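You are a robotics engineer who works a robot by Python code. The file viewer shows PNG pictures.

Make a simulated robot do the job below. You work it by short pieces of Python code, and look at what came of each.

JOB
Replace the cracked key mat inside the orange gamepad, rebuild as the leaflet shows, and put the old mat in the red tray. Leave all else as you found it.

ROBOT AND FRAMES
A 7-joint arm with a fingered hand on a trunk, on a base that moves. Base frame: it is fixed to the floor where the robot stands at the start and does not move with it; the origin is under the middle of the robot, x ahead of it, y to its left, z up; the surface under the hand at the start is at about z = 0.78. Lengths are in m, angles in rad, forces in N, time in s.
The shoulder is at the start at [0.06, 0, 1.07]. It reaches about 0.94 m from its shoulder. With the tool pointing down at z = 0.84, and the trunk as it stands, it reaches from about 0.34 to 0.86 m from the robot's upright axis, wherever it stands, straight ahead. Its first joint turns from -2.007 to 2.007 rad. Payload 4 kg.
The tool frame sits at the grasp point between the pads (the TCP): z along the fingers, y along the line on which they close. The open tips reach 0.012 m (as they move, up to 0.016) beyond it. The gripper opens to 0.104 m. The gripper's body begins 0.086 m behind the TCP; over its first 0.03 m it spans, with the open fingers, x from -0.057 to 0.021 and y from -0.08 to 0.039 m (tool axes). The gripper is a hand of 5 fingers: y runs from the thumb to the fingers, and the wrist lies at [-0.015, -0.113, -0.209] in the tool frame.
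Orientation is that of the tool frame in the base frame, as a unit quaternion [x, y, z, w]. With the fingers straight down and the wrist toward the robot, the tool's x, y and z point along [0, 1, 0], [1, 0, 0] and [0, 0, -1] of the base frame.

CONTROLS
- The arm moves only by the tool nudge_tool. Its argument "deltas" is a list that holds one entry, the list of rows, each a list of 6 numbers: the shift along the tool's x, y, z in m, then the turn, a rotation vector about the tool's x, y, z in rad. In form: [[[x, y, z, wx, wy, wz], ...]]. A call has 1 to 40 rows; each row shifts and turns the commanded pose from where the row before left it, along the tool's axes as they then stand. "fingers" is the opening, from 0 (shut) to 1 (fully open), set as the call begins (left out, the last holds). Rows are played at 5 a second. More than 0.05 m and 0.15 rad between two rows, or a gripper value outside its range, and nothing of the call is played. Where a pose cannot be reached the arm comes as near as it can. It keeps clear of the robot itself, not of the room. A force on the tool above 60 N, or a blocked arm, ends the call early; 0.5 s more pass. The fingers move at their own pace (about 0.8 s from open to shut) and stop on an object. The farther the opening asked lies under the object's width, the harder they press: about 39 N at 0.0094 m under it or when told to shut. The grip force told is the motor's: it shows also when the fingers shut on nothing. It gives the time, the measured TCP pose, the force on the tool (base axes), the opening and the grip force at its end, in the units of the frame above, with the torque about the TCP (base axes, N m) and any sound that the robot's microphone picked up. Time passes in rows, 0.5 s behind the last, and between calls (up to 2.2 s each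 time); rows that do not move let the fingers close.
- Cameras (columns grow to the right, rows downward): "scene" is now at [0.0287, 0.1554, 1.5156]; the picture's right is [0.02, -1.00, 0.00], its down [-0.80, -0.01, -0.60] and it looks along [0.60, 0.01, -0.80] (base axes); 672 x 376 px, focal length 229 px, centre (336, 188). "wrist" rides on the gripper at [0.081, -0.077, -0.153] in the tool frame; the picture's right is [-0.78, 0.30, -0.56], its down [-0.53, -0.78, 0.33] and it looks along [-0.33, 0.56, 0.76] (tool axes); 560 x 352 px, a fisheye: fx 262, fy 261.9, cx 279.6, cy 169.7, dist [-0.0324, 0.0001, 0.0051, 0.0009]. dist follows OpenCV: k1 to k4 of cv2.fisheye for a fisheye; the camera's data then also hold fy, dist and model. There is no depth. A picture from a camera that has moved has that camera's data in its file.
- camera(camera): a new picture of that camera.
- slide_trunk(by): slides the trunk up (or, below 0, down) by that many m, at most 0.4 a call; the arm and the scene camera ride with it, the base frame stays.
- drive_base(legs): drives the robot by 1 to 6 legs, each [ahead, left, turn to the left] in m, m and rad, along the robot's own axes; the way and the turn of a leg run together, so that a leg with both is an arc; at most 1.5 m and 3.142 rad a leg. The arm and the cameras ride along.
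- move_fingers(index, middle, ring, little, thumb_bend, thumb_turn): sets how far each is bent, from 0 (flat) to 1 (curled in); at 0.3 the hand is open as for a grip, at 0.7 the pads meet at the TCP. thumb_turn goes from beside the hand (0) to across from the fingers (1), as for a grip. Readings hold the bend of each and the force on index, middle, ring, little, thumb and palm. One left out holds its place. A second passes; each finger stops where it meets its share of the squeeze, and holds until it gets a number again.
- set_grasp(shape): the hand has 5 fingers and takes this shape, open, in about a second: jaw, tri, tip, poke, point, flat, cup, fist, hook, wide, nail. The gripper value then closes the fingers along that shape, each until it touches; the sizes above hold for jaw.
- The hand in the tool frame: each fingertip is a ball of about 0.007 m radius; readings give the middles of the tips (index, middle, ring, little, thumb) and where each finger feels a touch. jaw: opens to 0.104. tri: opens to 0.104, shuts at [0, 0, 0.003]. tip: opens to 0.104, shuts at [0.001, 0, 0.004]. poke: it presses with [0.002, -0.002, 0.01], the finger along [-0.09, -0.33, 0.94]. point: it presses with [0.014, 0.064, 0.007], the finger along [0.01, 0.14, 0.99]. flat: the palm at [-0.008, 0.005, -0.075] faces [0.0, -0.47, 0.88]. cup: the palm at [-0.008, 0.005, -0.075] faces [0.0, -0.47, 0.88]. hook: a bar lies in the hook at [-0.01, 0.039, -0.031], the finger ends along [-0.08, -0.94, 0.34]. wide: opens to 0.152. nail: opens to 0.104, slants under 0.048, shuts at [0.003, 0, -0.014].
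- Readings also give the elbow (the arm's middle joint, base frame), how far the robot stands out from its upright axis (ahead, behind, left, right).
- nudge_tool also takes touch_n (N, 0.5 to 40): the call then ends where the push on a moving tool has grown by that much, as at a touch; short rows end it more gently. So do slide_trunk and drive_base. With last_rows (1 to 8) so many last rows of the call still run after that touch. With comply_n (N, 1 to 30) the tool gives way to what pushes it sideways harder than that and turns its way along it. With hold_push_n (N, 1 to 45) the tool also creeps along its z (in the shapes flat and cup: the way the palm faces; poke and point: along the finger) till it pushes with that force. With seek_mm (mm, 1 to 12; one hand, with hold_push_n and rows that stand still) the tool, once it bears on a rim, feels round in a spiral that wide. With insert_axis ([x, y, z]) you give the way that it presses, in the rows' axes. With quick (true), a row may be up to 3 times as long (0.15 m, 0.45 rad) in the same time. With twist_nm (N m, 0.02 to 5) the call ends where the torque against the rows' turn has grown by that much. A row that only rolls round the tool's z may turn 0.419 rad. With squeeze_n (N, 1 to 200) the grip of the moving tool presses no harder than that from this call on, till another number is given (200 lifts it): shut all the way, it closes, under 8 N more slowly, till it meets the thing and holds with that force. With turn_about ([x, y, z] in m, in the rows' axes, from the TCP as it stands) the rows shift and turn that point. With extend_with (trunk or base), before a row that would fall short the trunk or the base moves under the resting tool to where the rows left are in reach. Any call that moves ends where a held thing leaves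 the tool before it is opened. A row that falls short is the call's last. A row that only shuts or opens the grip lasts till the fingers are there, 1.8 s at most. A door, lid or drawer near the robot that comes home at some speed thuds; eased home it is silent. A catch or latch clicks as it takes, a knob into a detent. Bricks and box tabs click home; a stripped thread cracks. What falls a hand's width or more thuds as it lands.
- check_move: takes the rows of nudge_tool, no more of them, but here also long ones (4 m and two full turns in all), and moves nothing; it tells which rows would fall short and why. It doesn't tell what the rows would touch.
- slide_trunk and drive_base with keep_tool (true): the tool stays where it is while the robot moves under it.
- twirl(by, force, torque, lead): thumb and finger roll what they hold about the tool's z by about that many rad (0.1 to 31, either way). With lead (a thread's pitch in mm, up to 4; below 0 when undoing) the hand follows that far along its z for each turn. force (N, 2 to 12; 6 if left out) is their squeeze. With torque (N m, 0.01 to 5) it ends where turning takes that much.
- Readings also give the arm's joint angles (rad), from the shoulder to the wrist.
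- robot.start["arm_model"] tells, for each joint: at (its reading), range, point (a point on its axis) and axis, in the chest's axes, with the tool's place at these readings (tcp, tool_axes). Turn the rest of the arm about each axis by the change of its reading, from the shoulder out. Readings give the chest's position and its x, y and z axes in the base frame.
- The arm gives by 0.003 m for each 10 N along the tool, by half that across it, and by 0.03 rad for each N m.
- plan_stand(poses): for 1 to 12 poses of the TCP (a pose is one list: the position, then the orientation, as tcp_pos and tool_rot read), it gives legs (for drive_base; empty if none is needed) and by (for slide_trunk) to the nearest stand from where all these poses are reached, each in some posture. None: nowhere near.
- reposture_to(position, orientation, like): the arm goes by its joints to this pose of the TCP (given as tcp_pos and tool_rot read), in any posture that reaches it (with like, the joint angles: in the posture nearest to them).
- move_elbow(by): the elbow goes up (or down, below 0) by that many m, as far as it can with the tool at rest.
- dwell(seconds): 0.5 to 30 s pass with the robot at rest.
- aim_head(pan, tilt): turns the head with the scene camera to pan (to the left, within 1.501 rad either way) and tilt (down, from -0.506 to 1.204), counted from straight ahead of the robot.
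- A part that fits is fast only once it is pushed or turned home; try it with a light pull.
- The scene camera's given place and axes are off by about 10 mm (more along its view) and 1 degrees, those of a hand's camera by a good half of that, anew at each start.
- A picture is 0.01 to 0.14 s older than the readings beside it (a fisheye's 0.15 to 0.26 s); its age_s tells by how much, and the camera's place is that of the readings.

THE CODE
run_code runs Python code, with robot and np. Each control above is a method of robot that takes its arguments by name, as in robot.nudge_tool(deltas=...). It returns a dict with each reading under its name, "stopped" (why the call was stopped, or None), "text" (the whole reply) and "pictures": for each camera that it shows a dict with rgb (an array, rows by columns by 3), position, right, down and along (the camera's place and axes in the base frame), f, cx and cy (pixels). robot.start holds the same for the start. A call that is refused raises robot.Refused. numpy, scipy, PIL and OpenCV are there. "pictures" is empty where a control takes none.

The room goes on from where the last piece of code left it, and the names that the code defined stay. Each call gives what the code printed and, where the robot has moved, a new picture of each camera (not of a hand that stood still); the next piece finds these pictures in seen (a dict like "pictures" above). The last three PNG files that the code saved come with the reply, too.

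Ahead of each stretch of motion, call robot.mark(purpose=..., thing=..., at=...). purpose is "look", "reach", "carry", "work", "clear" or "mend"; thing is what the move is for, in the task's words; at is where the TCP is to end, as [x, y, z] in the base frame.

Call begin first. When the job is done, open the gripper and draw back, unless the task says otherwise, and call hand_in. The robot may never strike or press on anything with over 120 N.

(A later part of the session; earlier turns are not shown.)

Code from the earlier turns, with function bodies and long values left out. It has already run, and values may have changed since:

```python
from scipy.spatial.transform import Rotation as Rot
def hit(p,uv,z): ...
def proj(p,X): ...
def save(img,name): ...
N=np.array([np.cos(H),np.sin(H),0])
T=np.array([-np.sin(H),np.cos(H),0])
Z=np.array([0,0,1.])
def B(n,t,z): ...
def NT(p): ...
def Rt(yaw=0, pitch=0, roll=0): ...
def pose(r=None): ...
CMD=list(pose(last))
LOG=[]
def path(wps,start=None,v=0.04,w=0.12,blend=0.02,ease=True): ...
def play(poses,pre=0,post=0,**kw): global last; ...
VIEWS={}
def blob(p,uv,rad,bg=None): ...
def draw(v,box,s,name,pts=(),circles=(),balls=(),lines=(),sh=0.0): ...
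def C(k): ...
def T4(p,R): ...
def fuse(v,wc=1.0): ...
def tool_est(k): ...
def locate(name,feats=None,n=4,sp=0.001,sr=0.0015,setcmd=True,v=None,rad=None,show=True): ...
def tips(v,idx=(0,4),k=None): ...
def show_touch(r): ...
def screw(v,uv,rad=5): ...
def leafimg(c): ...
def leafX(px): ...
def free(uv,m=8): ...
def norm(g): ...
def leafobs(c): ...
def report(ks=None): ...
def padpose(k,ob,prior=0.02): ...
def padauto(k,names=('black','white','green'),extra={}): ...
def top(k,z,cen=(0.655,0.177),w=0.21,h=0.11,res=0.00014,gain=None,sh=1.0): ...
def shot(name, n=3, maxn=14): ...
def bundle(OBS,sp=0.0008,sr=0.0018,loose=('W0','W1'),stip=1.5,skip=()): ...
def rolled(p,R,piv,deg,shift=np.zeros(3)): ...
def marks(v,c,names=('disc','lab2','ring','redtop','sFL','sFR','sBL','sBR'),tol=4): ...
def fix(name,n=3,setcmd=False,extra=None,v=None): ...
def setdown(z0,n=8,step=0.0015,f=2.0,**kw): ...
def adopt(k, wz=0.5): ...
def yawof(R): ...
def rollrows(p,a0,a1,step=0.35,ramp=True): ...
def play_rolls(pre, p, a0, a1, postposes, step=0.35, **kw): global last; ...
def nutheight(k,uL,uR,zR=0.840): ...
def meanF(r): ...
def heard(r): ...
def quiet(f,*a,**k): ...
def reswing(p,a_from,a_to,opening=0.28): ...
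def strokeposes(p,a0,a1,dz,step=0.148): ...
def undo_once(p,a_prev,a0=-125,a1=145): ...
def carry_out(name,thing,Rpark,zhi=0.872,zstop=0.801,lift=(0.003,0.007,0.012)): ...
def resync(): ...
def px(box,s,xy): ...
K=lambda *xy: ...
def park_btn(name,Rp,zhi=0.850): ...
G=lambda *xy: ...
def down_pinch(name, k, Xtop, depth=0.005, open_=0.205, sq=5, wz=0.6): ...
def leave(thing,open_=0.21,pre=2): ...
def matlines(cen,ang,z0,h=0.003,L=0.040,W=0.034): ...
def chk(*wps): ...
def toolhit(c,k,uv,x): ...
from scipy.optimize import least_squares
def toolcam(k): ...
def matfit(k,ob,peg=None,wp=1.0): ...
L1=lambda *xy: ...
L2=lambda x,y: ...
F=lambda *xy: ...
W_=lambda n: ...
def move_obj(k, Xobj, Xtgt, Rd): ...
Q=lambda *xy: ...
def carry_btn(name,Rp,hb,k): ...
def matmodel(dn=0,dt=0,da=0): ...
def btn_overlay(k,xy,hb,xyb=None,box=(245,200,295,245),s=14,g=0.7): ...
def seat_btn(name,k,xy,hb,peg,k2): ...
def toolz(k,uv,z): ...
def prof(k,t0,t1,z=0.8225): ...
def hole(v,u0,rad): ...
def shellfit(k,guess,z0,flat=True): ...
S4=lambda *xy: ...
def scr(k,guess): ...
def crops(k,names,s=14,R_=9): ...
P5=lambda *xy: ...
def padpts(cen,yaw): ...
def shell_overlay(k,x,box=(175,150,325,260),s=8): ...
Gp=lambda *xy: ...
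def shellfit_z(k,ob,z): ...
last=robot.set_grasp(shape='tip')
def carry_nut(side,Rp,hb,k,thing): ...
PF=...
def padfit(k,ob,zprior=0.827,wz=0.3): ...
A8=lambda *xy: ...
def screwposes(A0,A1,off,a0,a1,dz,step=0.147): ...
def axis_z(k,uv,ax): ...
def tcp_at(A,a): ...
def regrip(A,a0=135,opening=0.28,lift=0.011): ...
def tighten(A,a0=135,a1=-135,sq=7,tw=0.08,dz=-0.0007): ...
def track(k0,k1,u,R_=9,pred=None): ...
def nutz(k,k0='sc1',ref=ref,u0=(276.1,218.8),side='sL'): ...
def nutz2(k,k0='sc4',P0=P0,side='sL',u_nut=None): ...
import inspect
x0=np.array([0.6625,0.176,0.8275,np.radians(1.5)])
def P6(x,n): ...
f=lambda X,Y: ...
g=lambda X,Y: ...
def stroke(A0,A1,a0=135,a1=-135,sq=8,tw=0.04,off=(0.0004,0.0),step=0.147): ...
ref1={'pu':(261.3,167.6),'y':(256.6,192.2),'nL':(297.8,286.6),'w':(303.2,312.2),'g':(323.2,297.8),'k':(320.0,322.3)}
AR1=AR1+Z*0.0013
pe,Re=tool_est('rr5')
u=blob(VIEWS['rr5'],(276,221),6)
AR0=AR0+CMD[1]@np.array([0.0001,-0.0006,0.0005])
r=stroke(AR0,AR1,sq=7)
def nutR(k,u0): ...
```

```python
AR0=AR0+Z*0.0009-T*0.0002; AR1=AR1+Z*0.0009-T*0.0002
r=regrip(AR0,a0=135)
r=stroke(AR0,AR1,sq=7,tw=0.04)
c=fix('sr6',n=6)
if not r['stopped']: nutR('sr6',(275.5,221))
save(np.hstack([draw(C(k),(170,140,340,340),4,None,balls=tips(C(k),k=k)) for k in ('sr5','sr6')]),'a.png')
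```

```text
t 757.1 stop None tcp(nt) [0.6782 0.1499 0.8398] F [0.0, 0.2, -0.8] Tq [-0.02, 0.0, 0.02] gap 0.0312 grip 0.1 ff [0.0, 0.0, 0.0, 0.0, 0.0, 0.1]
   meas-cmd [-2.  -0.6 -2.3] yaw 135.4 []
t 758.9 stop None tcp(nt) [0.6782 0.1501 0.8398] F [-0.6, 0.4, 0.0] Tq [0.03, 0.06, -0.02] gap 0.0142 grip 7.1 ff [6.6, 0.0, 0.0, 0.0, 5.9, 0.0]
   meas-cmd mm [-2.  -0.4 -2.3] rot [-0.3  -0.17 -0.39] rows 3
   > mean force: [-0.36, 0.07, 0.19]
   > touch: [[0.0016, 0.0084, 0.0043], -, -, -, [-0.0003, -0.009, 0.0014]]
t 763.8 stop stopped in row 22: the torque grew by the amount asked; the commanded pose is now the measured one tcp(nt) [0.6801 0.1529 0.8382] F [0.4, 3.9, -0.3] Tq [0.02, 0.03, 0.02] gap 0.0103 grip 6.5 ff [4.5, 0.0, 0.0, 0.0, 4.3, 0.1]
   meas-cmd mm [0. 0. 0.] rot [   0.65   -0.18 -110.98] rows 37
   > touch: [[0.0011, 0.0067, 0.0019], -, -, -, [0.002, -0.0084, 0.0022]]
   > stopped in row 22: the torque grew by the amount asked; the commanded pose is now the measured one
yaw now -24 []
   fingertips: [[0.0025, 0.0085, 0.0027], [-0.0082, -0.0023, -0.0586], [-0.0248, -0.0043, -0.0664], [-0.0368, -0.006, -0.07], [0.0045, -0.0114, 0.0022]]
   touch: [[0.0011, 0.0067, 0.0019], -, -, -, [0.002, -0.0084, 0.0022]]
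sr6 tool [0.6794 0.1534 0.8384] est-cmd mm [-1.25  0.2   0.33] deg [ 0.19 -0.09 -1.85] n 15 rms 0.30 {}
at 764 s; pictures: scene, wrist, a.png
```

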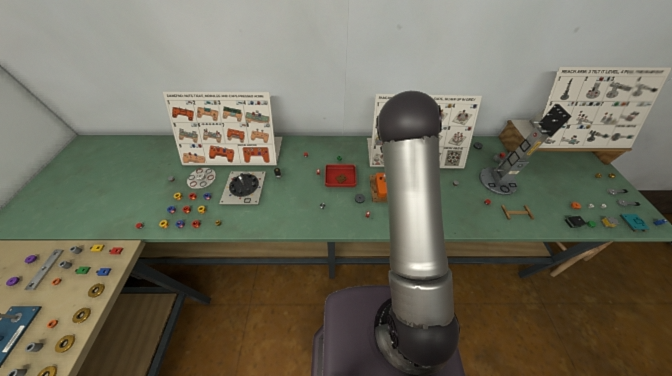

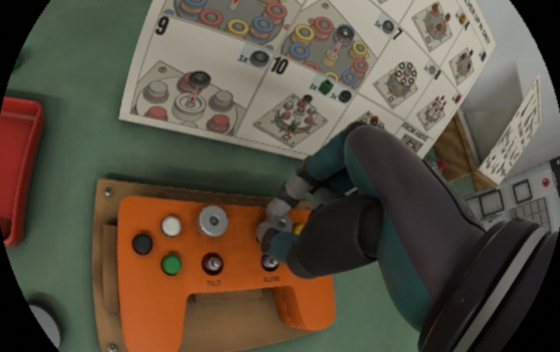

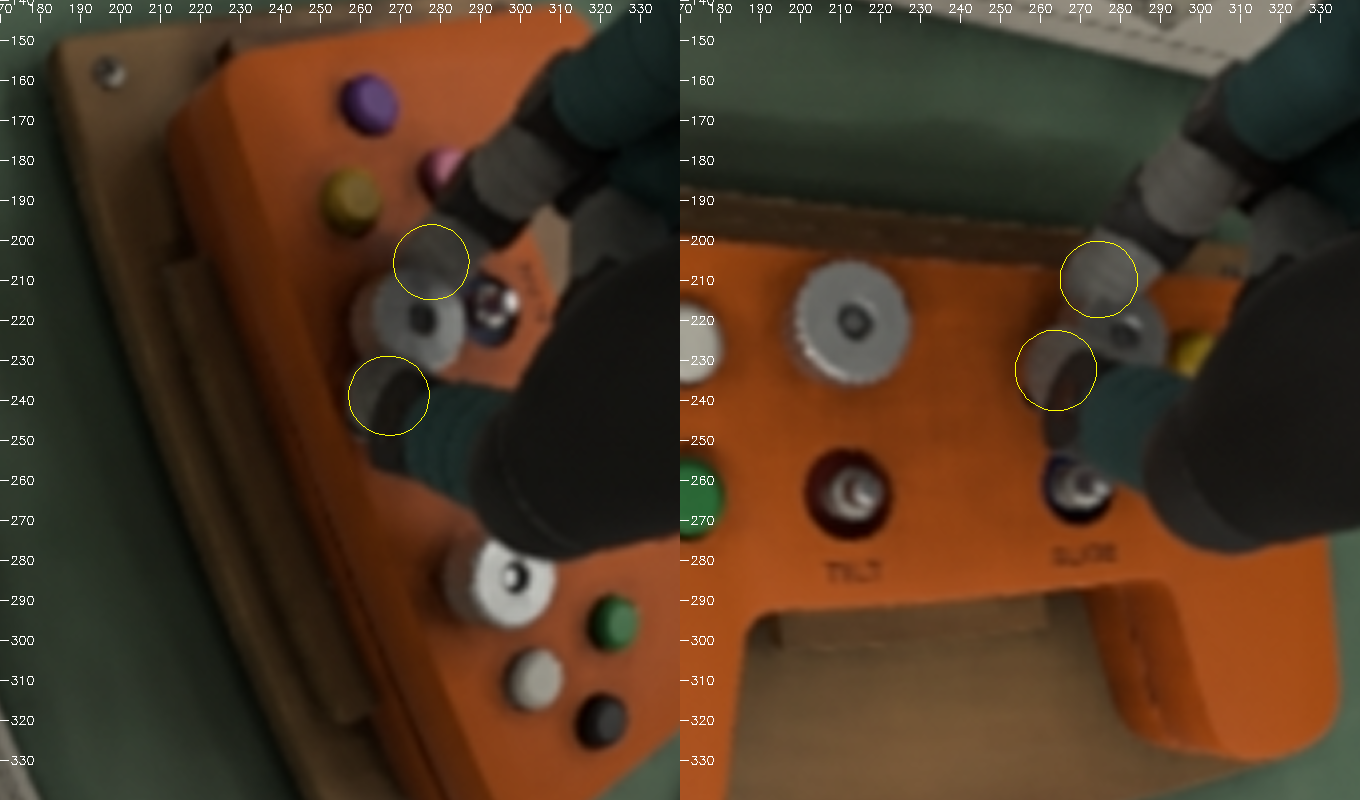

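```python
draw(C('sr6'),(130,195,310,300),8,'a.png',sh=0.6)
for i,(p_,R_,r) in enumerate(LOG[:50]):
    print(i,r['time'],NT(p_),'yaw %.0f'%yawof(R_),'grip',r['grip_force'],'gap',r['finger_gap'],'Fz',r['wrist_force'][2],(r['stopped'] or '')[:30],heard(r))
```

```text
0 6.3 [0.72 0.75 0.99] yaw 8 grip 0.0 gap 0.1037 Fz 0.5  []
1 9.2 [0.68 0.37 0.93] yaw 10 grip 0.1 gap 0.1037 Fz -0.1  []
2 12.1 [0.648 0.158 0.91 ] yaw -15 grip 0.1 gap 0.1037 Fz 0.5  []
3 15.1 [0.6497 0.1548 0.8692] yaw -45 grip 0.0 gap 0.0331 Fz -0.3  []
4 16.9 [0.6516 0.154  0.8463] yaw -58 grip 0.1 gap 0.0321 Fz 0.4  []
5 18.2 [0.6516 0.154  0.8453] yaw -58 grip 18.5 gap 0.0222 Fz 0.2  ['heard: pop']
6 19.9 [0.6516 0.154  0.8453] yaw -58 grip 5.9 gap 0.0148 Fz 2.3  []
7 21.6 [0.6516 0.154  0.8673] yaw -58 grip 6.1 gap 0.0135 Fz -2.9  []
8 23.5 [0.6516 0.154  0.8453] yaw -58 grip 6.3 gap 0.0155 Fz 6.2  []
9 24.9 [0.6586 0.154  0.8483] yaw -60 grip 5.5 gap 0.0143 Fz 3.0  []
10 26.1 [0.6546 0.154  0.8488] yaw -60 grip 0.0 gap 0.0316 Fz 0.1  []
11 28.4 [0.612 0.186 0.872] yaw -88 grip 0.1 gap 0.0317 Fz -0.2  []
12 29.7 [0.616 0.18  0.845] yaw -90 grip 1.9 gap 0.0001 Fz -0.1  []
13 31.9 [0.633 0.18  0.819] yaw -90 grip 5.0 gap 0.0001 Fz 4.6  []
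14 36.8 [0.6516 0.1545 0.868 ] yaw -58 grip 5.2 gap 0.0001 Fz -0.1  []
15 38.6 [0.6531 0.1952 0.8595] yaw -58 grip 4.9 gap 0.0001 Fz -0.4  []
16 40.4 [0.655  0.1946 0.8584] yaw -58 grip 10.0 gap 0.0001 Fz 2.4 stopped in row 6: the force on []
17 41.4 [0.6545 0.1944 0.8628] yaw -58 grip 10.4 gap 0.0001 Fz -0.6  []
18 43.0 [0.652  0.1971 0.8458] yaw -58 grip 0.1 gap 0.0342 Fz -0.6  []
19 44.4 [0.652  0.1971 0.8458] yaw -58 grip 6.5 gap 0.0195 Fz 0.8  []
20 46.2 [0.652  0.1971 0.8518] yaw -58 grip 7.0 gap 0.0186 Fz -3.9  ['heard: snap']
21 48.3 [0.6515 0.1971 0.8382] yaw -58 grip 7.1 gap 0.0184 Fz 10.4  []
22 50.0 [0.6475 0.1971 0.8432] yaw -58 grip 7.0 gap 0.0174 Fz 0.9  []
23 55.3 [0.6528 0.154  0.8618] yaw 63 grip 0.0 gap 0.0323 Fz 0.9  []
24 56.5 [0.6528 0.1557 0.8453] yaw 63 grip 0.1 gap 0.0323 Fz -0.4  []
25 58.1 [0.6528 0.1557 0.8453] yaw 63 grip 7.1 gap 0.0165 Fz 0.2  []
26 77.1 [0.6532 0.1555 0.847 ] yaw 63 grip 7.1 gap 0.0168 Fz 3.6  ['heard: pop']
27 78.0 [0.6532 0.1555 0.856 ] yaw 63 grip 4.7 gap 0.0167 Fz 0.0  []
28 80.3 [0.522 0.16  0.8  ] yaw 63 grip 4.4 gap 0.0167 Fz -0.2  []
29 81.5 [0.5222 0.1592 0.7974] yaw 63 grip 4.1 gap 0.0169 Fz 0.2 stopped in row 3: the force on []
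30 82.2 [0.522  0.16   0.7957] yaw 63 grip 4.7 gap 0.0168 Fz 4.2  []
31 83.9 [0.522  0.16   0.7962] yaw 63 grip 0.1 gap 0.0328 Fz 0.0  []
32 85.0 [0.522  0.16   0.8307] yaw 63 grip 0.1 gap 0.0328 Fz 0.4  []
33 86.8 [0.6525 0.1995 0.8653] yaw 63 grip 0.1 gap 0.0328 Fz -0.4  []
34 89.0 [0.6528 0.1981 0.8593] yaw 63 grip 0.1 gap 0.0326 Fz 0.5  []
35 91.6 [0.6527 0.1983 0.8453] yaw 75 grip 1.1 gap 0.0326 Fz 2.1  []
36 93.8 [0.6523 0.1948 0.8453] yaw 75 grip 7.4 gap 0.0163 Fz 3.3  []
37 96.5 [0.6528 0.1947 0.8475] yaw 75 grip 8.3 gap 0.0161 Fz 2.5  []
38 97.9 [0.6531 0.1946 0.8486] yaw 75 grip 8.3 gap 0.015 Fz 3.7  []
39 99.9 [0.6526 0.1999 0.8438] yaw 75 grip 0.1 gap 0.0326 Fz 0.1  []
40 101.1 [0.6526 0.1999 0.8438] yaw 75 grip 6.8 gap 0.0168 Fz -0.6  []
41 102.9 [0.6526 0.1999 0.8438] yaw 75 grip 6.0 gap 0.0159 Fz -0.1  []
42 104.6 [0.6526 0.1999 0.8438] yaw 75 grip 5.8 gap 0.0159 Fz -0.1  []
43 107.8 [0.653  0.1998 0.8462] yaw 75 grip 9.7 gap 0.0158 Fz 8.2  []
44 110.6 [0.522 0.215 0.801] yaw 75 grip 5.2 gap 0.0161 Fz 0.0  []
45 112.2 [0.5239 0.2136 0.7959] yaw 75 grip 6.5 gap 0.0157 Fz 0.1 stopped in row 6: the force on []
46 113.8 [0.522  0.215  0.7954] yaw 75 grip 0.1 gap 0.0303 Fz 0.2  []
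47 115.9 [0.6784 0.2028 0.8593] yaw 50 grip 0.1 gap 0.0301 Fz -0.3  []
48 117.1 [0.6786 0.203  0.8393] yaw 50 grip 0.1 gap 0.0301 Fz -0.6  []
49 117.6 [0.6764 0.2023 0.8388] yaw 50 grip 0.0 gap 0.0301 Fz 0.1  []
at 764 s; pictures: a.png
```

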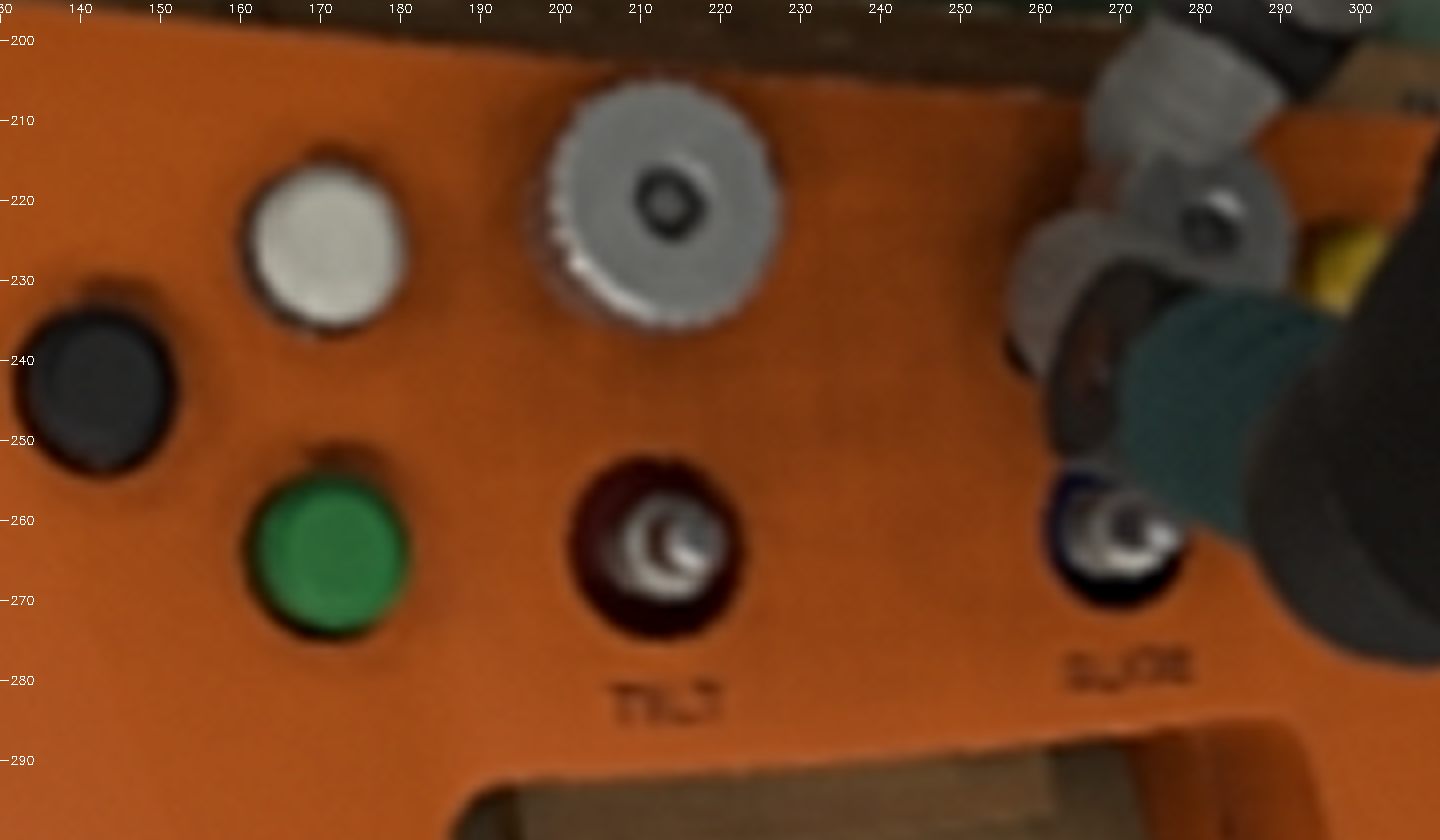

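```python
g=lambda X,Y:(130+X/8,195+Y/8)
c=C('sr6')
ob={'k':g(102,387),'w':g(330,245),'g':g(333,552),'jL':g(657,548),'jR':g(1120,532),'nL':g(668,202)}
s=least_squares(lambda x: np.concatenate([proj(c,P6(x,n))-np.array(u) for n,u in ob.items()]),np.r_[x0,0,0],x_scale=[1e-3]*3+[0.01]*3)
print(s.x[:3].round(4),np.degrees(s.x[3:]).round(1),s.fun.round(1))
x,Pp=padfit('sr6',ob,zprior=0.8275,wz=0.5)
for nm,u in (('sL',g(668,202)),('sR',g(1211,226))):
    z_,e=axis_z('sr6',u,Pp[nm]); print(nm,'top above shell %.2f miss %.2f'%((z_-x[2])*1000,e*1000),NT(Pp[nm]), NT(hit(c,u,x[2]+0.0131)))
pe,Re=tool_est('sr6'); print(NT(pe),yawof(Re),yawof(pose(last)[1]),yawof(CMD[1]))
```

```text
[0.6611 0.1754 0.8273] [0.6 1.  3.2] [ 0.1 -0.6 -0.4  0.1  0.   0.5  0.5 -0.3 -0.1  0.  -0.1  0.3]
sr6 [0.6613 0.1753 0.8276] yaw 0.54 [ 0.1 -0.5 -0.3 -0.  -0.3  0.4  0.3 -0.6  0.1 -0.3  0.1  0.9  0. ]
sL top above shell 13.60 miss 0.55 [0.6761 0.2004 0.8276] [0.6766 0.2005 0.8407]
sR top above shell 13.62 miss 0.69 [0.6765 0.1504 0.8276] [0.6773 0.1503 0.8407]
[0.6794 0.1534 0.8384] -25.817208583013432 -24.01521931690627 -23.967818685411608
at 764 s; pictures: none, as the robot has not moved
```

```python
pe,Re=tool_est('sr6'); CMD[0]=pe.copy(); CMD[1]=Rot.from_rotvec(Z*np.radians(-1.0)).as_matrix()@CMD[1]
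p,R=CMD[0].copy(),CMD[1].copy(); print(np.degrees(Rot.from_matrix(Rt(yawof(R)).T@R).as_rotvec()))
A=B(0.6774,0.1508,0.8402)
robot.mark(purpose='work',thing='right thumb nut: make it tight',at=list(A))
q=p-N*0.001-T*0.0015
r=play([(q,R),(q+Z*0.001,R),(q+Z*0.006,R)],fingers=0.2)
p0,R0=tcp_at(A,48)
ps=[(p0+Z*0.011,Rt(-22))]+[(p0+Z*0.012,Rt(a)) for a in np.linspace(-22,48,10)[1:]]+[(p0+Z*0.008,R0),(p0+Z*0.006,R0)]
r=play(ps,post=1,fingers=0.27); show_touch(r)
c=fix('rr7',n=6)
draw(c,(190,160,340,290),7,'a.png',balls=tips(c,k='rr7'),pts=[B(0.677,0.1503,0.8407)])
```

```text
[0.4204 0.4334 0.0016]
t 765.0 stop None tcp(nt) [0.6781 0.1475 0.8438] F [-0.4, -0.3, 0.1] Tq [-0.02, 0.0, -0.01] gap 0.0214 grip 0.1 ff [0.1, 0.0, 0.1, 0.0, 0.1, 0.1]
   meas-cmd mm [-0.2 -4.4 -0.6] rot [-0.05  0.02 -1.28] rows 3
t 767.9 stop None tcp(nt) [0.6782 0.1461 0.8463] F [0.1, 0.4, 0.4] Tq [-0.02, 0.01, 0.0] gap 0.0303 grip 0.0 ff [0.0, 0.1, 0.1, 0.0, 0.0, 0.0]
   meas-cmd mm [ 0.5 -4.5  0.1] rot [ 0.06 -0.25 -1.15] rows 13
   fingertips: [[0.0002, 0.0226, 0.0038], [-0.0085, -0.0033, -0.0477], [-0.0248, -0.0068, -0.0552], [-0.0362, -0.008, -0.0623], [0.0002, -0.0219, 0.0032]]
rr7 tool [0.6763 0.1492 0.8475] est-cmd mm [-1.43 -1.37  1.32] deg [-0.1  -0.02  0.63] n 2 rms 0.39 {'disc': np.float64(0.4), 'lab2': np.float64(0.4)}
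at 768 s; pictures: scene, wrist, a.png
```

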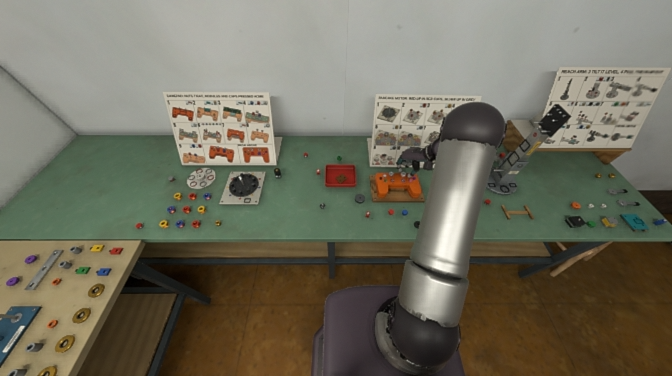

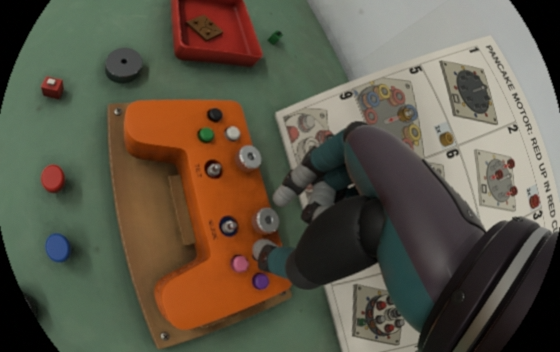

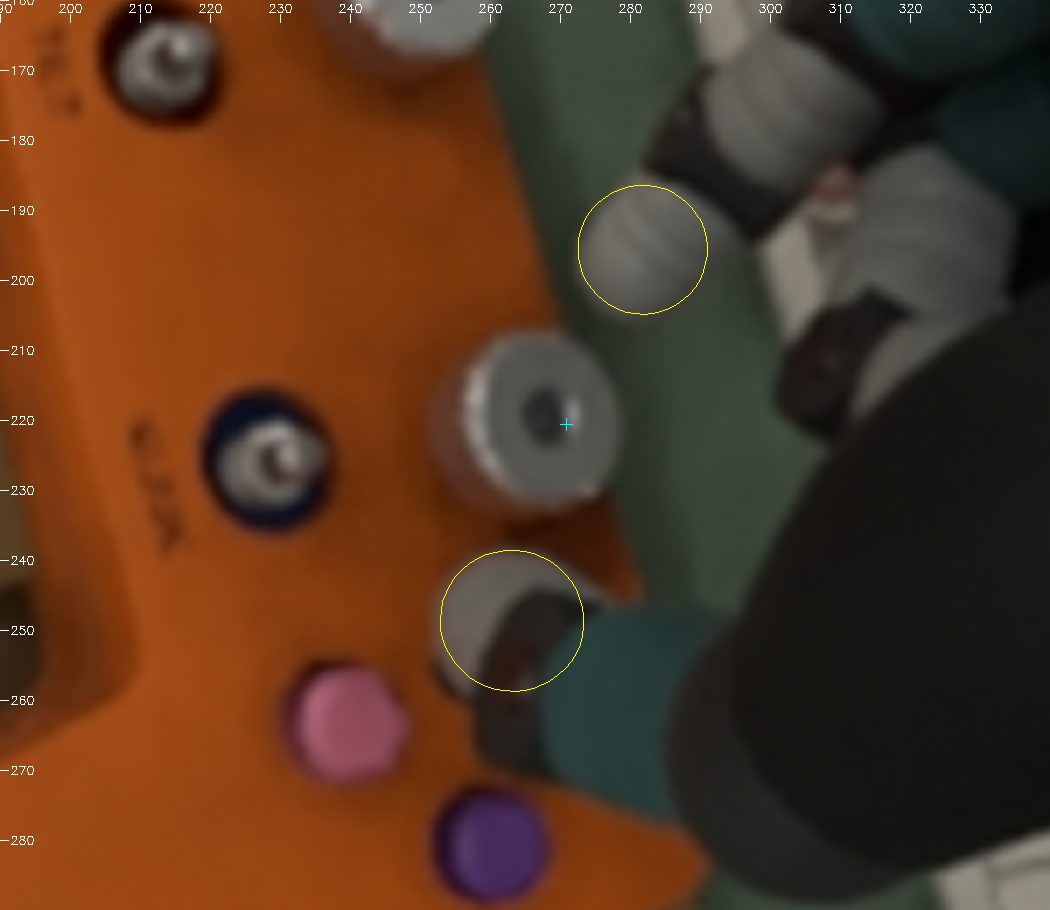

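```python
draw(C('rr7'),(190,100,300,180),10,'a.png')
g=lambda X,Y:(190+X/7,160+Y/7)
v=VIEWS['rr7']
PF['nR']=(0.015,-0.025,0.0134); PF['nL']=(0.015,0.025,0.0134)
ob={'nR':g(548,417),'jR':g(267,461),'jL':g(161,62),'pi':g(352,721),'pu':g(495,843),'nL':(251.3,157.3),'w':(233.3,132.7),'g':(206.5,134.5),'k':(215.3,114.3)}
x,Pp=padfit('rr7',ob,zprior=0.8275,wz=0.3)
pe,Re=tool_est('rr7'); X=hit(C('rr7'),ob['nR'],x[2]+0.0134); print(NT(X),Re.T@(X-pe))
draw(C('rr7'),(190,100,300,300),5,'a.png',pts=[Pp[n] for n in ob])
```

```text
rr7 [0.6612 0.1765 0.8253] yaw -0.04 [-0.2  0.1  0.8  0.3  1.2  0.4 -0.4  0.2  0.   0.3 -1.3 -1.  -0.2  0.3 -0.1 -0.5  0.4 -0.1 -0.7]
[0.6765 0.1515 0.8387] [0.0014 0.0019 0.0088]
at 768 s; pictures: a.png
```

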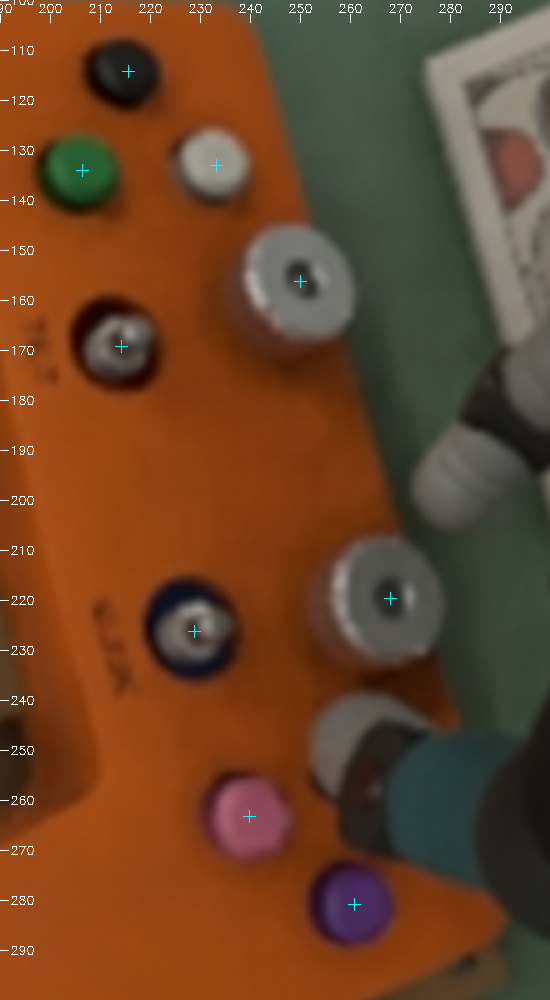

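```python
p,R=CMD[0].copy(),CMD[1].copy()
p1=p+R@np.array([0.0013,0.0012,0.0076])
r=play([(p1+Z*h,R) for h in (0.005,0.0025,0.0007,0)],post=0)
r=play([],post=3,fingers=0.0,squeeze_n=7.5); show_touch(r)
c=fix('rr8',n=4)
poses=[(p1,Rt(a)) for a in np.arange(46,4,-4.)]
r=play(poses,post=2,twist_nm=0.045); show_touch(r); print('yaw',yawof(pose(r)[1]))
c=fix('rr9',n=4)
save(np.hstack([draw(C(k),(220,160,320,280),7,None,balls=tips(C(k),k=k)) for k in ('rr8','rr9')]),'a.png')
```

```text
t 769.0 stop None tcp(nt) [0.6766 0.1496 0.8382] F [-0.4, -0.2, -0.5] Tq [-0.02, -0.01, -0.01] gap 0.0303 grip 0.0 ff [0.1, 0.1, 0.0, 0.0, 0.0, 0.1]
   meas-cmd mm [-0.9 -2.7 -0.4] rot [ 0.06 -0.25 -1.04] rows 4
t 770.9 stop None tcp(nt) [0.6766 0.1496 0.8381] F [0.5, -0.7, 1.2] Tq [0.02, 0.01, 0.02] gap 0.0123 grip 7.5 ff [6.2, 0.0, 0.1, 0.1, 6.2, 0.0]
   meas-cmd mm [-0.9 -2.7 -0.5] rot [ 0.06 -0.25 -1.04] rows 3
   > mean force: [0.19, -0.05, 0.0]
   > touch: [[0.0005, 0.0106, 0.004], -, -, -, [0.0003, -0.0074, 0.003]]
   fingertips: [[0.0016, 0.013, 0.0044], [-0.0091, -0.0044, -0.0557], [-0.0244, -0.0056, -0.063], [-0.0363, -0.0072, -0.0692], [0.0006, -0.013, 0.0029]]
   touch: [[0.0005, 0.0106, 0.004], -, -, -, [0.0003, -0.0074, 0.003]]
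rr8 tool [0.6761 0.151  0.8388] est-cmd mm [-1.46 -1.3   0.17] deg [-0.08 -0.02  0.58] n 2 rms 0.24 {'disc': np.float64(0.2), 'lab2': np.float64(0.2)}
t 772.8 stop stopped in row 6: the torque grew by the amount asked; the commanded pose is now the measured one tcp(nt) [0.6768 0.1488 0.8384] F [-0.3, 1.3, -0.5] Tq [0.0, -0.01, 0.05] gap 0.0123 grip 7.7 ff [8.0, 0.0, 0.1, 0.0, 6.5, 0.0]
   meas-cmd mm [0. 0. 0.] rot [  0.     0.   -25.23] rows 13
   > touch: [[0.0005, 0.0099, 0.0047], -, -, -, [-0.0002, -0.0089, 0.0029]]
   > stopped in row 6: the torque grew by the amount asked; the commanded pose is now the measured one
   fingertips: [[0.0005, 0.0144, 0.0037], [-0.0095, -0.0027, -0.0593], [-0.0252, -0.0044, -0.0661], [-0.0369, -0.0055, -0.0696], [-0.0016, -0.0113, 0.0033]]
   touch: [[0.0005, 0.0099, 0.0047], -, -, -, [-0.0002, -0.0089, 0.0029]]
yaw 31.233692948389127
no marks
at 773 s; pictures: scene, wrist, a.png
```

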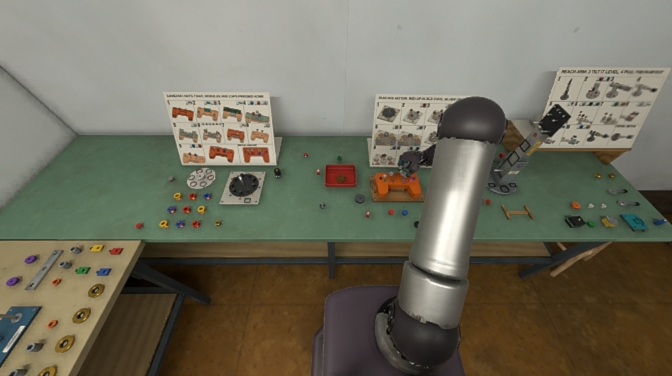

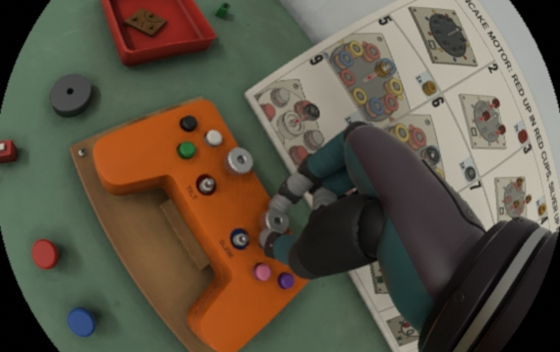

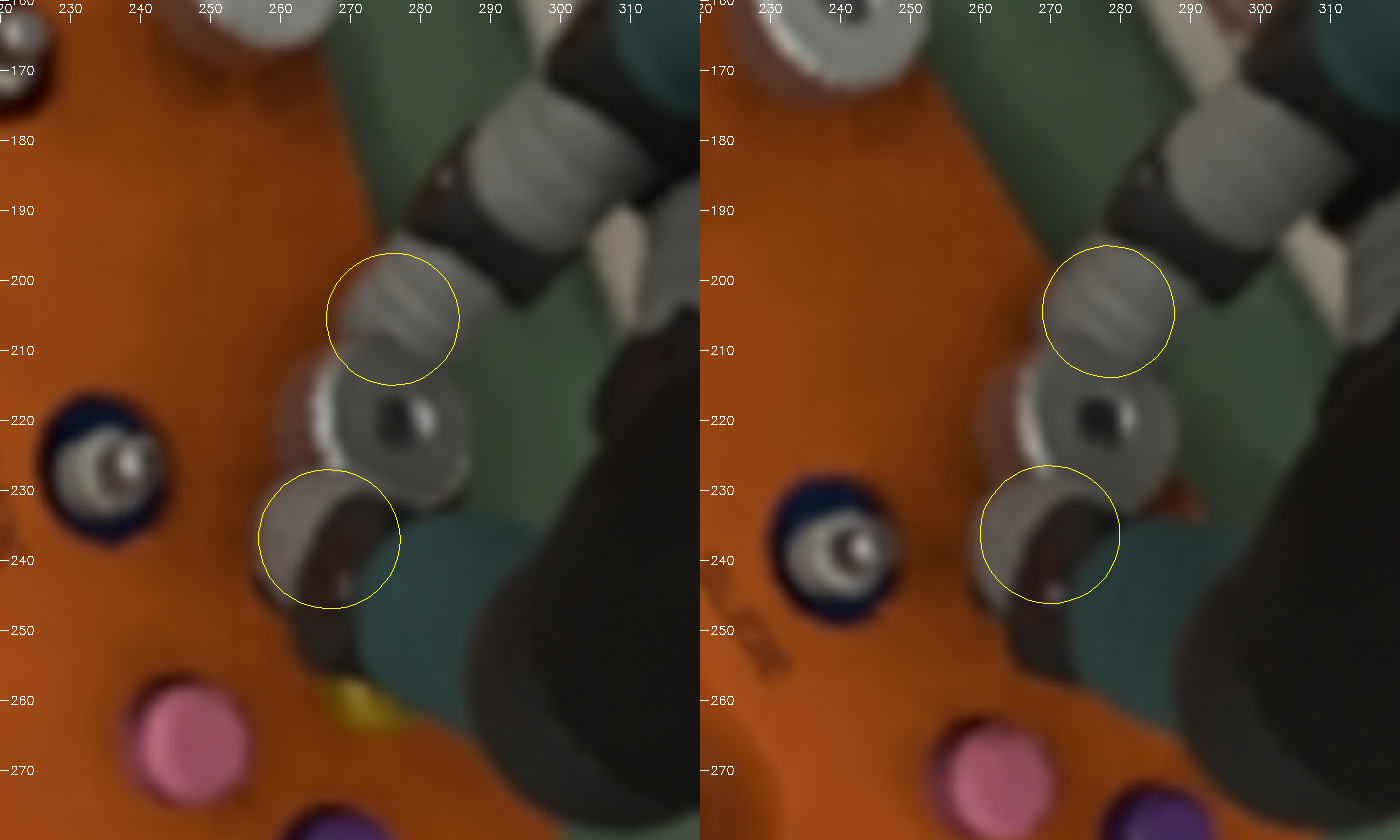

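```python
resync(); p=CMD[0].copy(); a=yawof(CMD[1]); R=CMD[1].copy()
r=play([(p,Rot.from_rotvec(-Z*np.radians(d)).as_matrix()@R) for d in (2.5,5,7)],post=2,twist_nm=0.04); show_touch(r)
if r['stopped']: resync()
print('yaw',yawof(pose(r)[1]))
c=fix('rr10',n=4)
draw(c,(130,100,330,340),4,'a.png')
for nm,u in (('red',(45,253)),('blue',(82,321))): print(nm,NT(hit(C('rr9'),u,0.796)))
print([k for k in VIEWS][:60])
```

```text
t 774.3 stop None tcp(nt) [0.6766 0.1489 0.8382] F [-0.3, 1.7, -0.5] Tq [-0.01, 0.0, 0.0] gap 0.0113 grip 3.3 ff [2.9, 0.0, 0.1, 0.0, 2.2, 0.0]
   meas-cmd mm [-0.2 -0.4 -0.3] rot [-0.12  0.17  0.1 ] rows 5
   > mean force: [-0.04, 0.78, -0.01]
   > touch: [[0.0003, 0.01, 0.0038], -, -, -, [0.0001, -0.0078, 0.0033]]
   fingertips: [[0.0007, 0.0134, 0.0037], [-0.0088, -0.0032, -0.0548], [-0.0246, -0.0053, -0.0621], [-0.0361, -0.0056, -0.0677], [0.0, -0.0117, 0.0027]]
   touch: [[0.0003, 0.01, 0.0038], -, -, -, [0.0001, -0.0078, 0.0033]]
yaw 24.20645041636023
rr10 tool [0.677  0.1508 0.8392] est-cmd mm [0.08 1.44 0.73] deg [ 0.18  0.02 -0.15] n 3 rms 0.43 {'disc': np.float64(0.6)}
red [0.5398 0.2418 0.796 ]
blue [0.5277 0.1912 0.796 ]
['leaf', 'W0', 'W1', 'way1', 'hov1', 'preB', 'atB', 'gripB', 'gripB2', 'upB', 'downB', 'slideB', 'frontA', 'pushA', 'seatA', 'pressR', 'atR', 'pullR', 'lowR', 'fwdR', 'preB2', 'lev1', 'lev2', 'setB', 'leftB', 'preR2', 'gripR2', 'lev3', 'lev4', 'gripR3', 'lev5', 'setR', 'preNL', 'atNL', 'tw1', 'tw2', 'atNL2', 's1', 's2', 's3', 'setNL', 'atNR', 's4', 's5', 'setNR', 'preS', 'atS', 'gripS', 'liftS1', 'openA', 'setS', 'preK', 'atK', 'gripK', 'upK', 'setK', 'preG', 'atG', 'gripG', 'upG']
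at 774 s; pictures: scene, wrist, a.png
```

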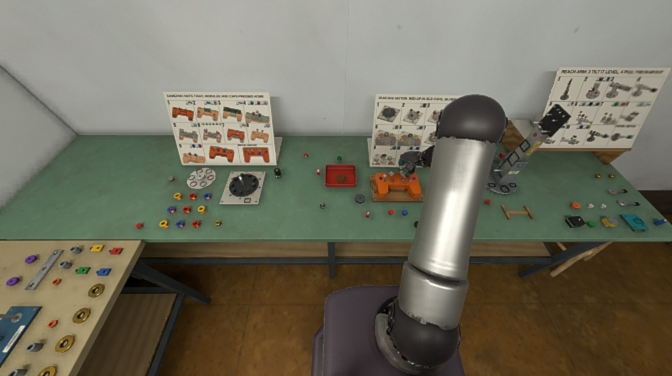

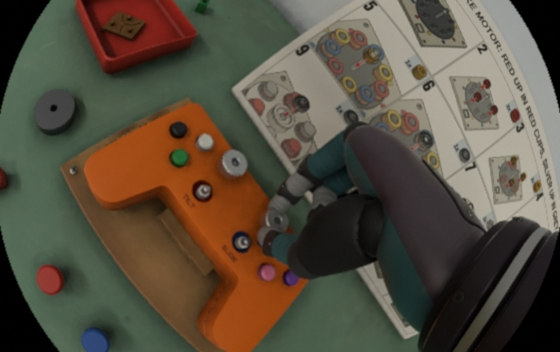

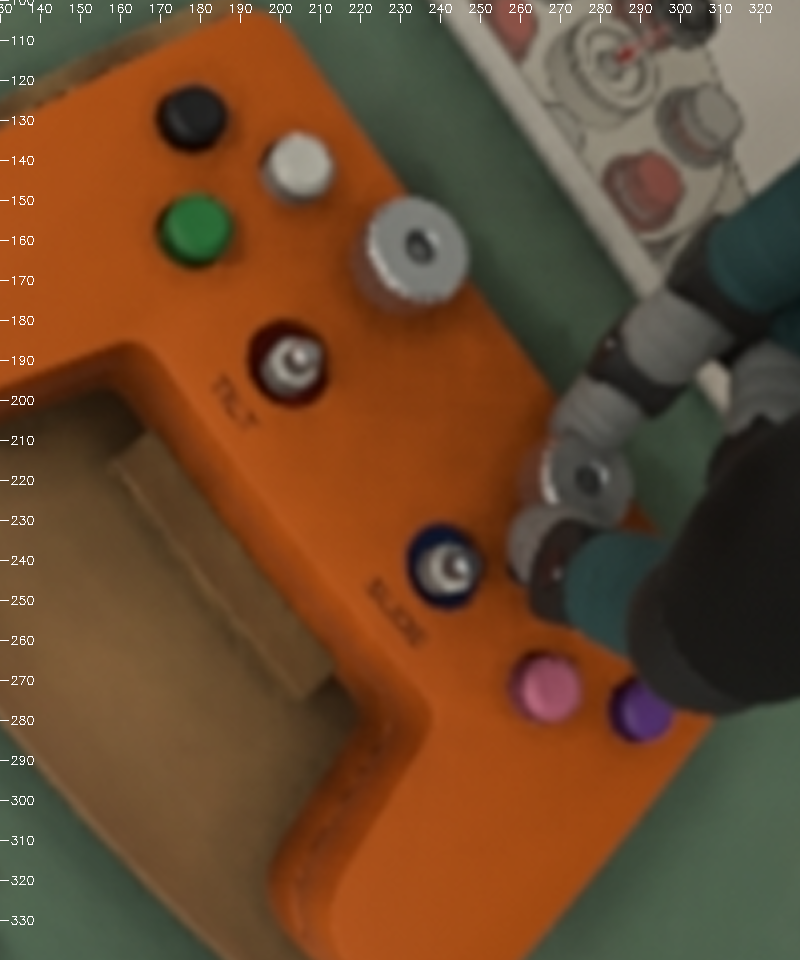

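```python
for nm,u in (('red',(50,279)),('blue',(96,341))): print(nm,NT(hit(C('rr10'),u,0.796)))
adopt('rr10',wz=0.5)
p,R=CMD[0].copy(),CMD[1].copy()
robot.mark(purpose='clear',thing='right thumb nut',at=list(p+Z*0.018))
r=play([(p,R),(p+Z*0.002,R),(p+Z*0.009,R)],fingers=0.23)
tgt=B(0.523,0.214,0.810)
robot.mark(purpose='reach',thing='red cap',at=list(B(0.523,0.214,0.795)))
ps=path([(B(0.665,0.156,0.868),Rt(28)),(B(0.56,0.20,0.862),Rt(52)),(B(0.527,0.213,0.835),Rt(60)),(tgt,Rt(60))],v=0.03,w=0.12,blend=0.015)
r=play(ps,post=1,fingers=0.32); show_touch(r)
c=fix('preCR',n=6)
draw(c,(200,150,350,290),7,'a.png',pts=[B(0.523,0.214,0.796)],balls=tips(c,k='preCR'))
save(np.hstack([draw(C(k),(220,170,330,280),5,None,balls=tips(C(k),k=k)) for k in ('gripR3','setR','setB')]),'b.png')
```

```text
red [0.5235 0.2141 0.796 ]
blue [0.522 0.162 0.796]
t 776.1 stop None tcp(nt) [0.6751 0.15   0.8476] F [-0.8, 0.5, -0.5] Tq [0.0, 0.01, -0.04] gap 0.0219 grip 0.0 ff [0.1, 0.0, 0.0, 0.0, 0.0, 0.1]
   meas-cmd mm [-1.9 -0.8 -0.3] rot [-0.12  0.17  0.1 ] rows 3
t 778.4 stop None tcp(nt) [0.5219 0.212  0.8094] F [-0.3, 0.3, 0.0] Tq [0.01, -0.03, -0.03] gap 0.03 grip 0.0 ff [0.0, 0.1, 0.0, 0.0, 0.0, 0.0]
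   meas-cmd mm [-1.1 -2.  -0.6] rot [ 0.    0.   -0.22] rows 10
   fingertips: [[0.0002, 0.0246, 0.0038], [-0.0087, -0.0046, -0.0468], [-0.025, -0.007, -0.0559], [-0.0366, -0.0083, -0.0619], [-0.0012, -0.0253, 0.0024]]
preCR tool [0.5229 0.2139 0.8114] est-cmd mm [-0.06 -0.08  1.4 ] deg [ 0.05 -0.03  0.1 ] n 3 rms 0.21 {'disc': np.float64(0.2), 'lab2': np.float64(0.1), 'redtop': np.float64(0.3)}
Traceback (most recent call last):
  File "code220", line 12, in <module>
    save(np.hstack([draw(C(k),(220,170,330,280),5,None,balls=tips(C(k),k=k)) for k in ('gripR3','setR','setB')]),'b.png')
                                                             ~~~~^^^^^^^^^^
  File "code16", line 24, in tips
    p,R=tool_est(k) if k else toolof(v); return [(p+R@np.array(v['read']['fingertips'][i]),0.007) for i in idx]
        ~~~~~~~~^^^
  File "code15", line 24, in tool_est
    p,R=VIEWS[k]['given']; d=DD[k]; p=p+d[:3]; R=Rot.from_rotvec(d[3:]).as_matrix()@R; Rt_=R@camR_t.T; return p-Rt_@camp_t,Rt_
                             ~~^^^
KeyError: 'gripR3'
at 778 s; pictures: scene, wrist, a.png
```

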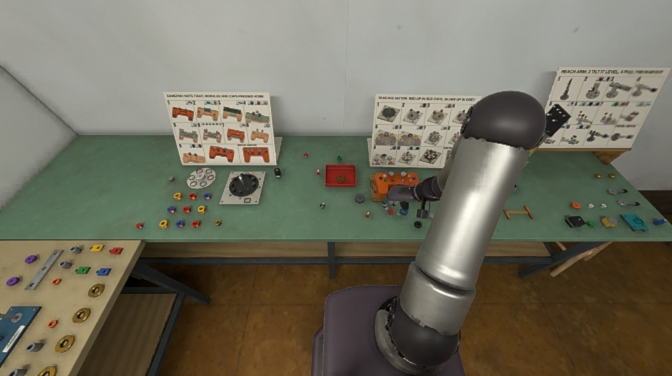

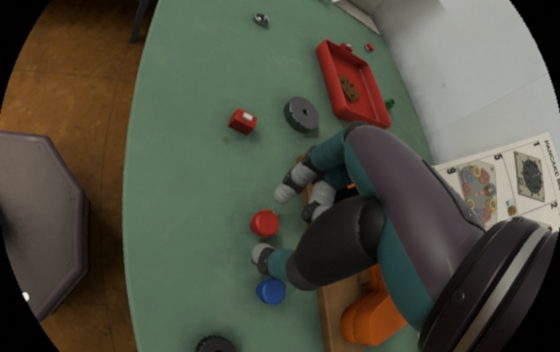

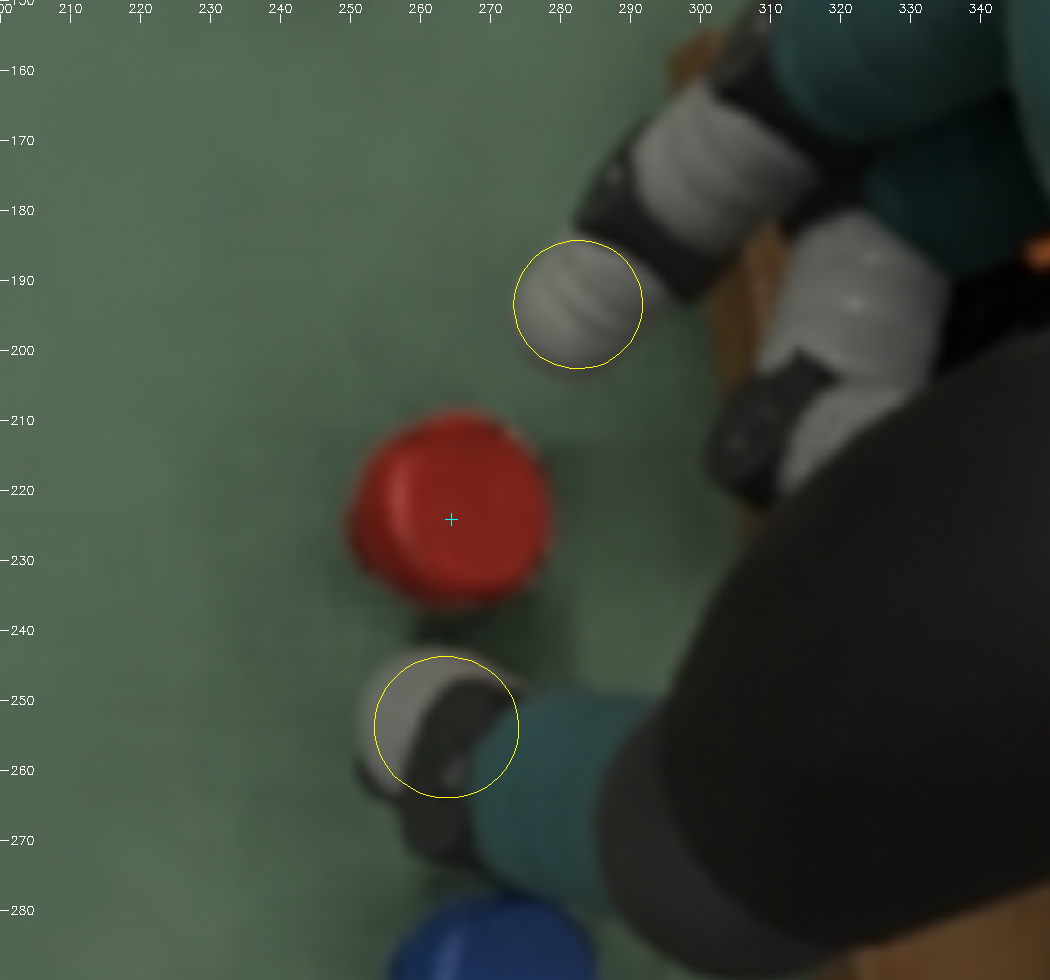

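```python
a=draw(C('ovN2'),(180,65,265,110),14,None,sh=0.8)
save((255*(a/255.)**0.7).astype(np.uint8),'a.png')
ims=[]
for k in ('gripR3','setR','setB','leftB'):
    v=VIEWS[k]; ims.append(draw(C(k),(230,180,320,270),5,None)); print(k,v['read']['fingertips'][0],v['read']['fingertips'][4],NT(v['meas'][0]))
save(np.hstack(ims),'b.png')
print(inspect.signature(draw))
```

```text
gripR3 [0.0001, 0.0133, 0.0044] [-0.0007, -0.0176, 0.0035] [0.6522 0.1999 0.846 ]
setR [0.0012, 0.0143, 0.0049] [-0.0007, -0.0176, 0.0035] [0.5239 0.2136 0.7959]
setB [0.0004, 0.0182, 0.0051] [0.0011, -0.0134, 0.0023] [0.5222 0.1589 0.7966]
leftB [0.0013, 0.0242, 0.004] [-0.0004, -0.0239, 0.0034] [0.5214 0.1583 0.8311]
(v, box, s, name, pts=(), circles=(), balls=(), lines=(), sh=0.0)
at 778 s; pictures: a.png, b.png
```

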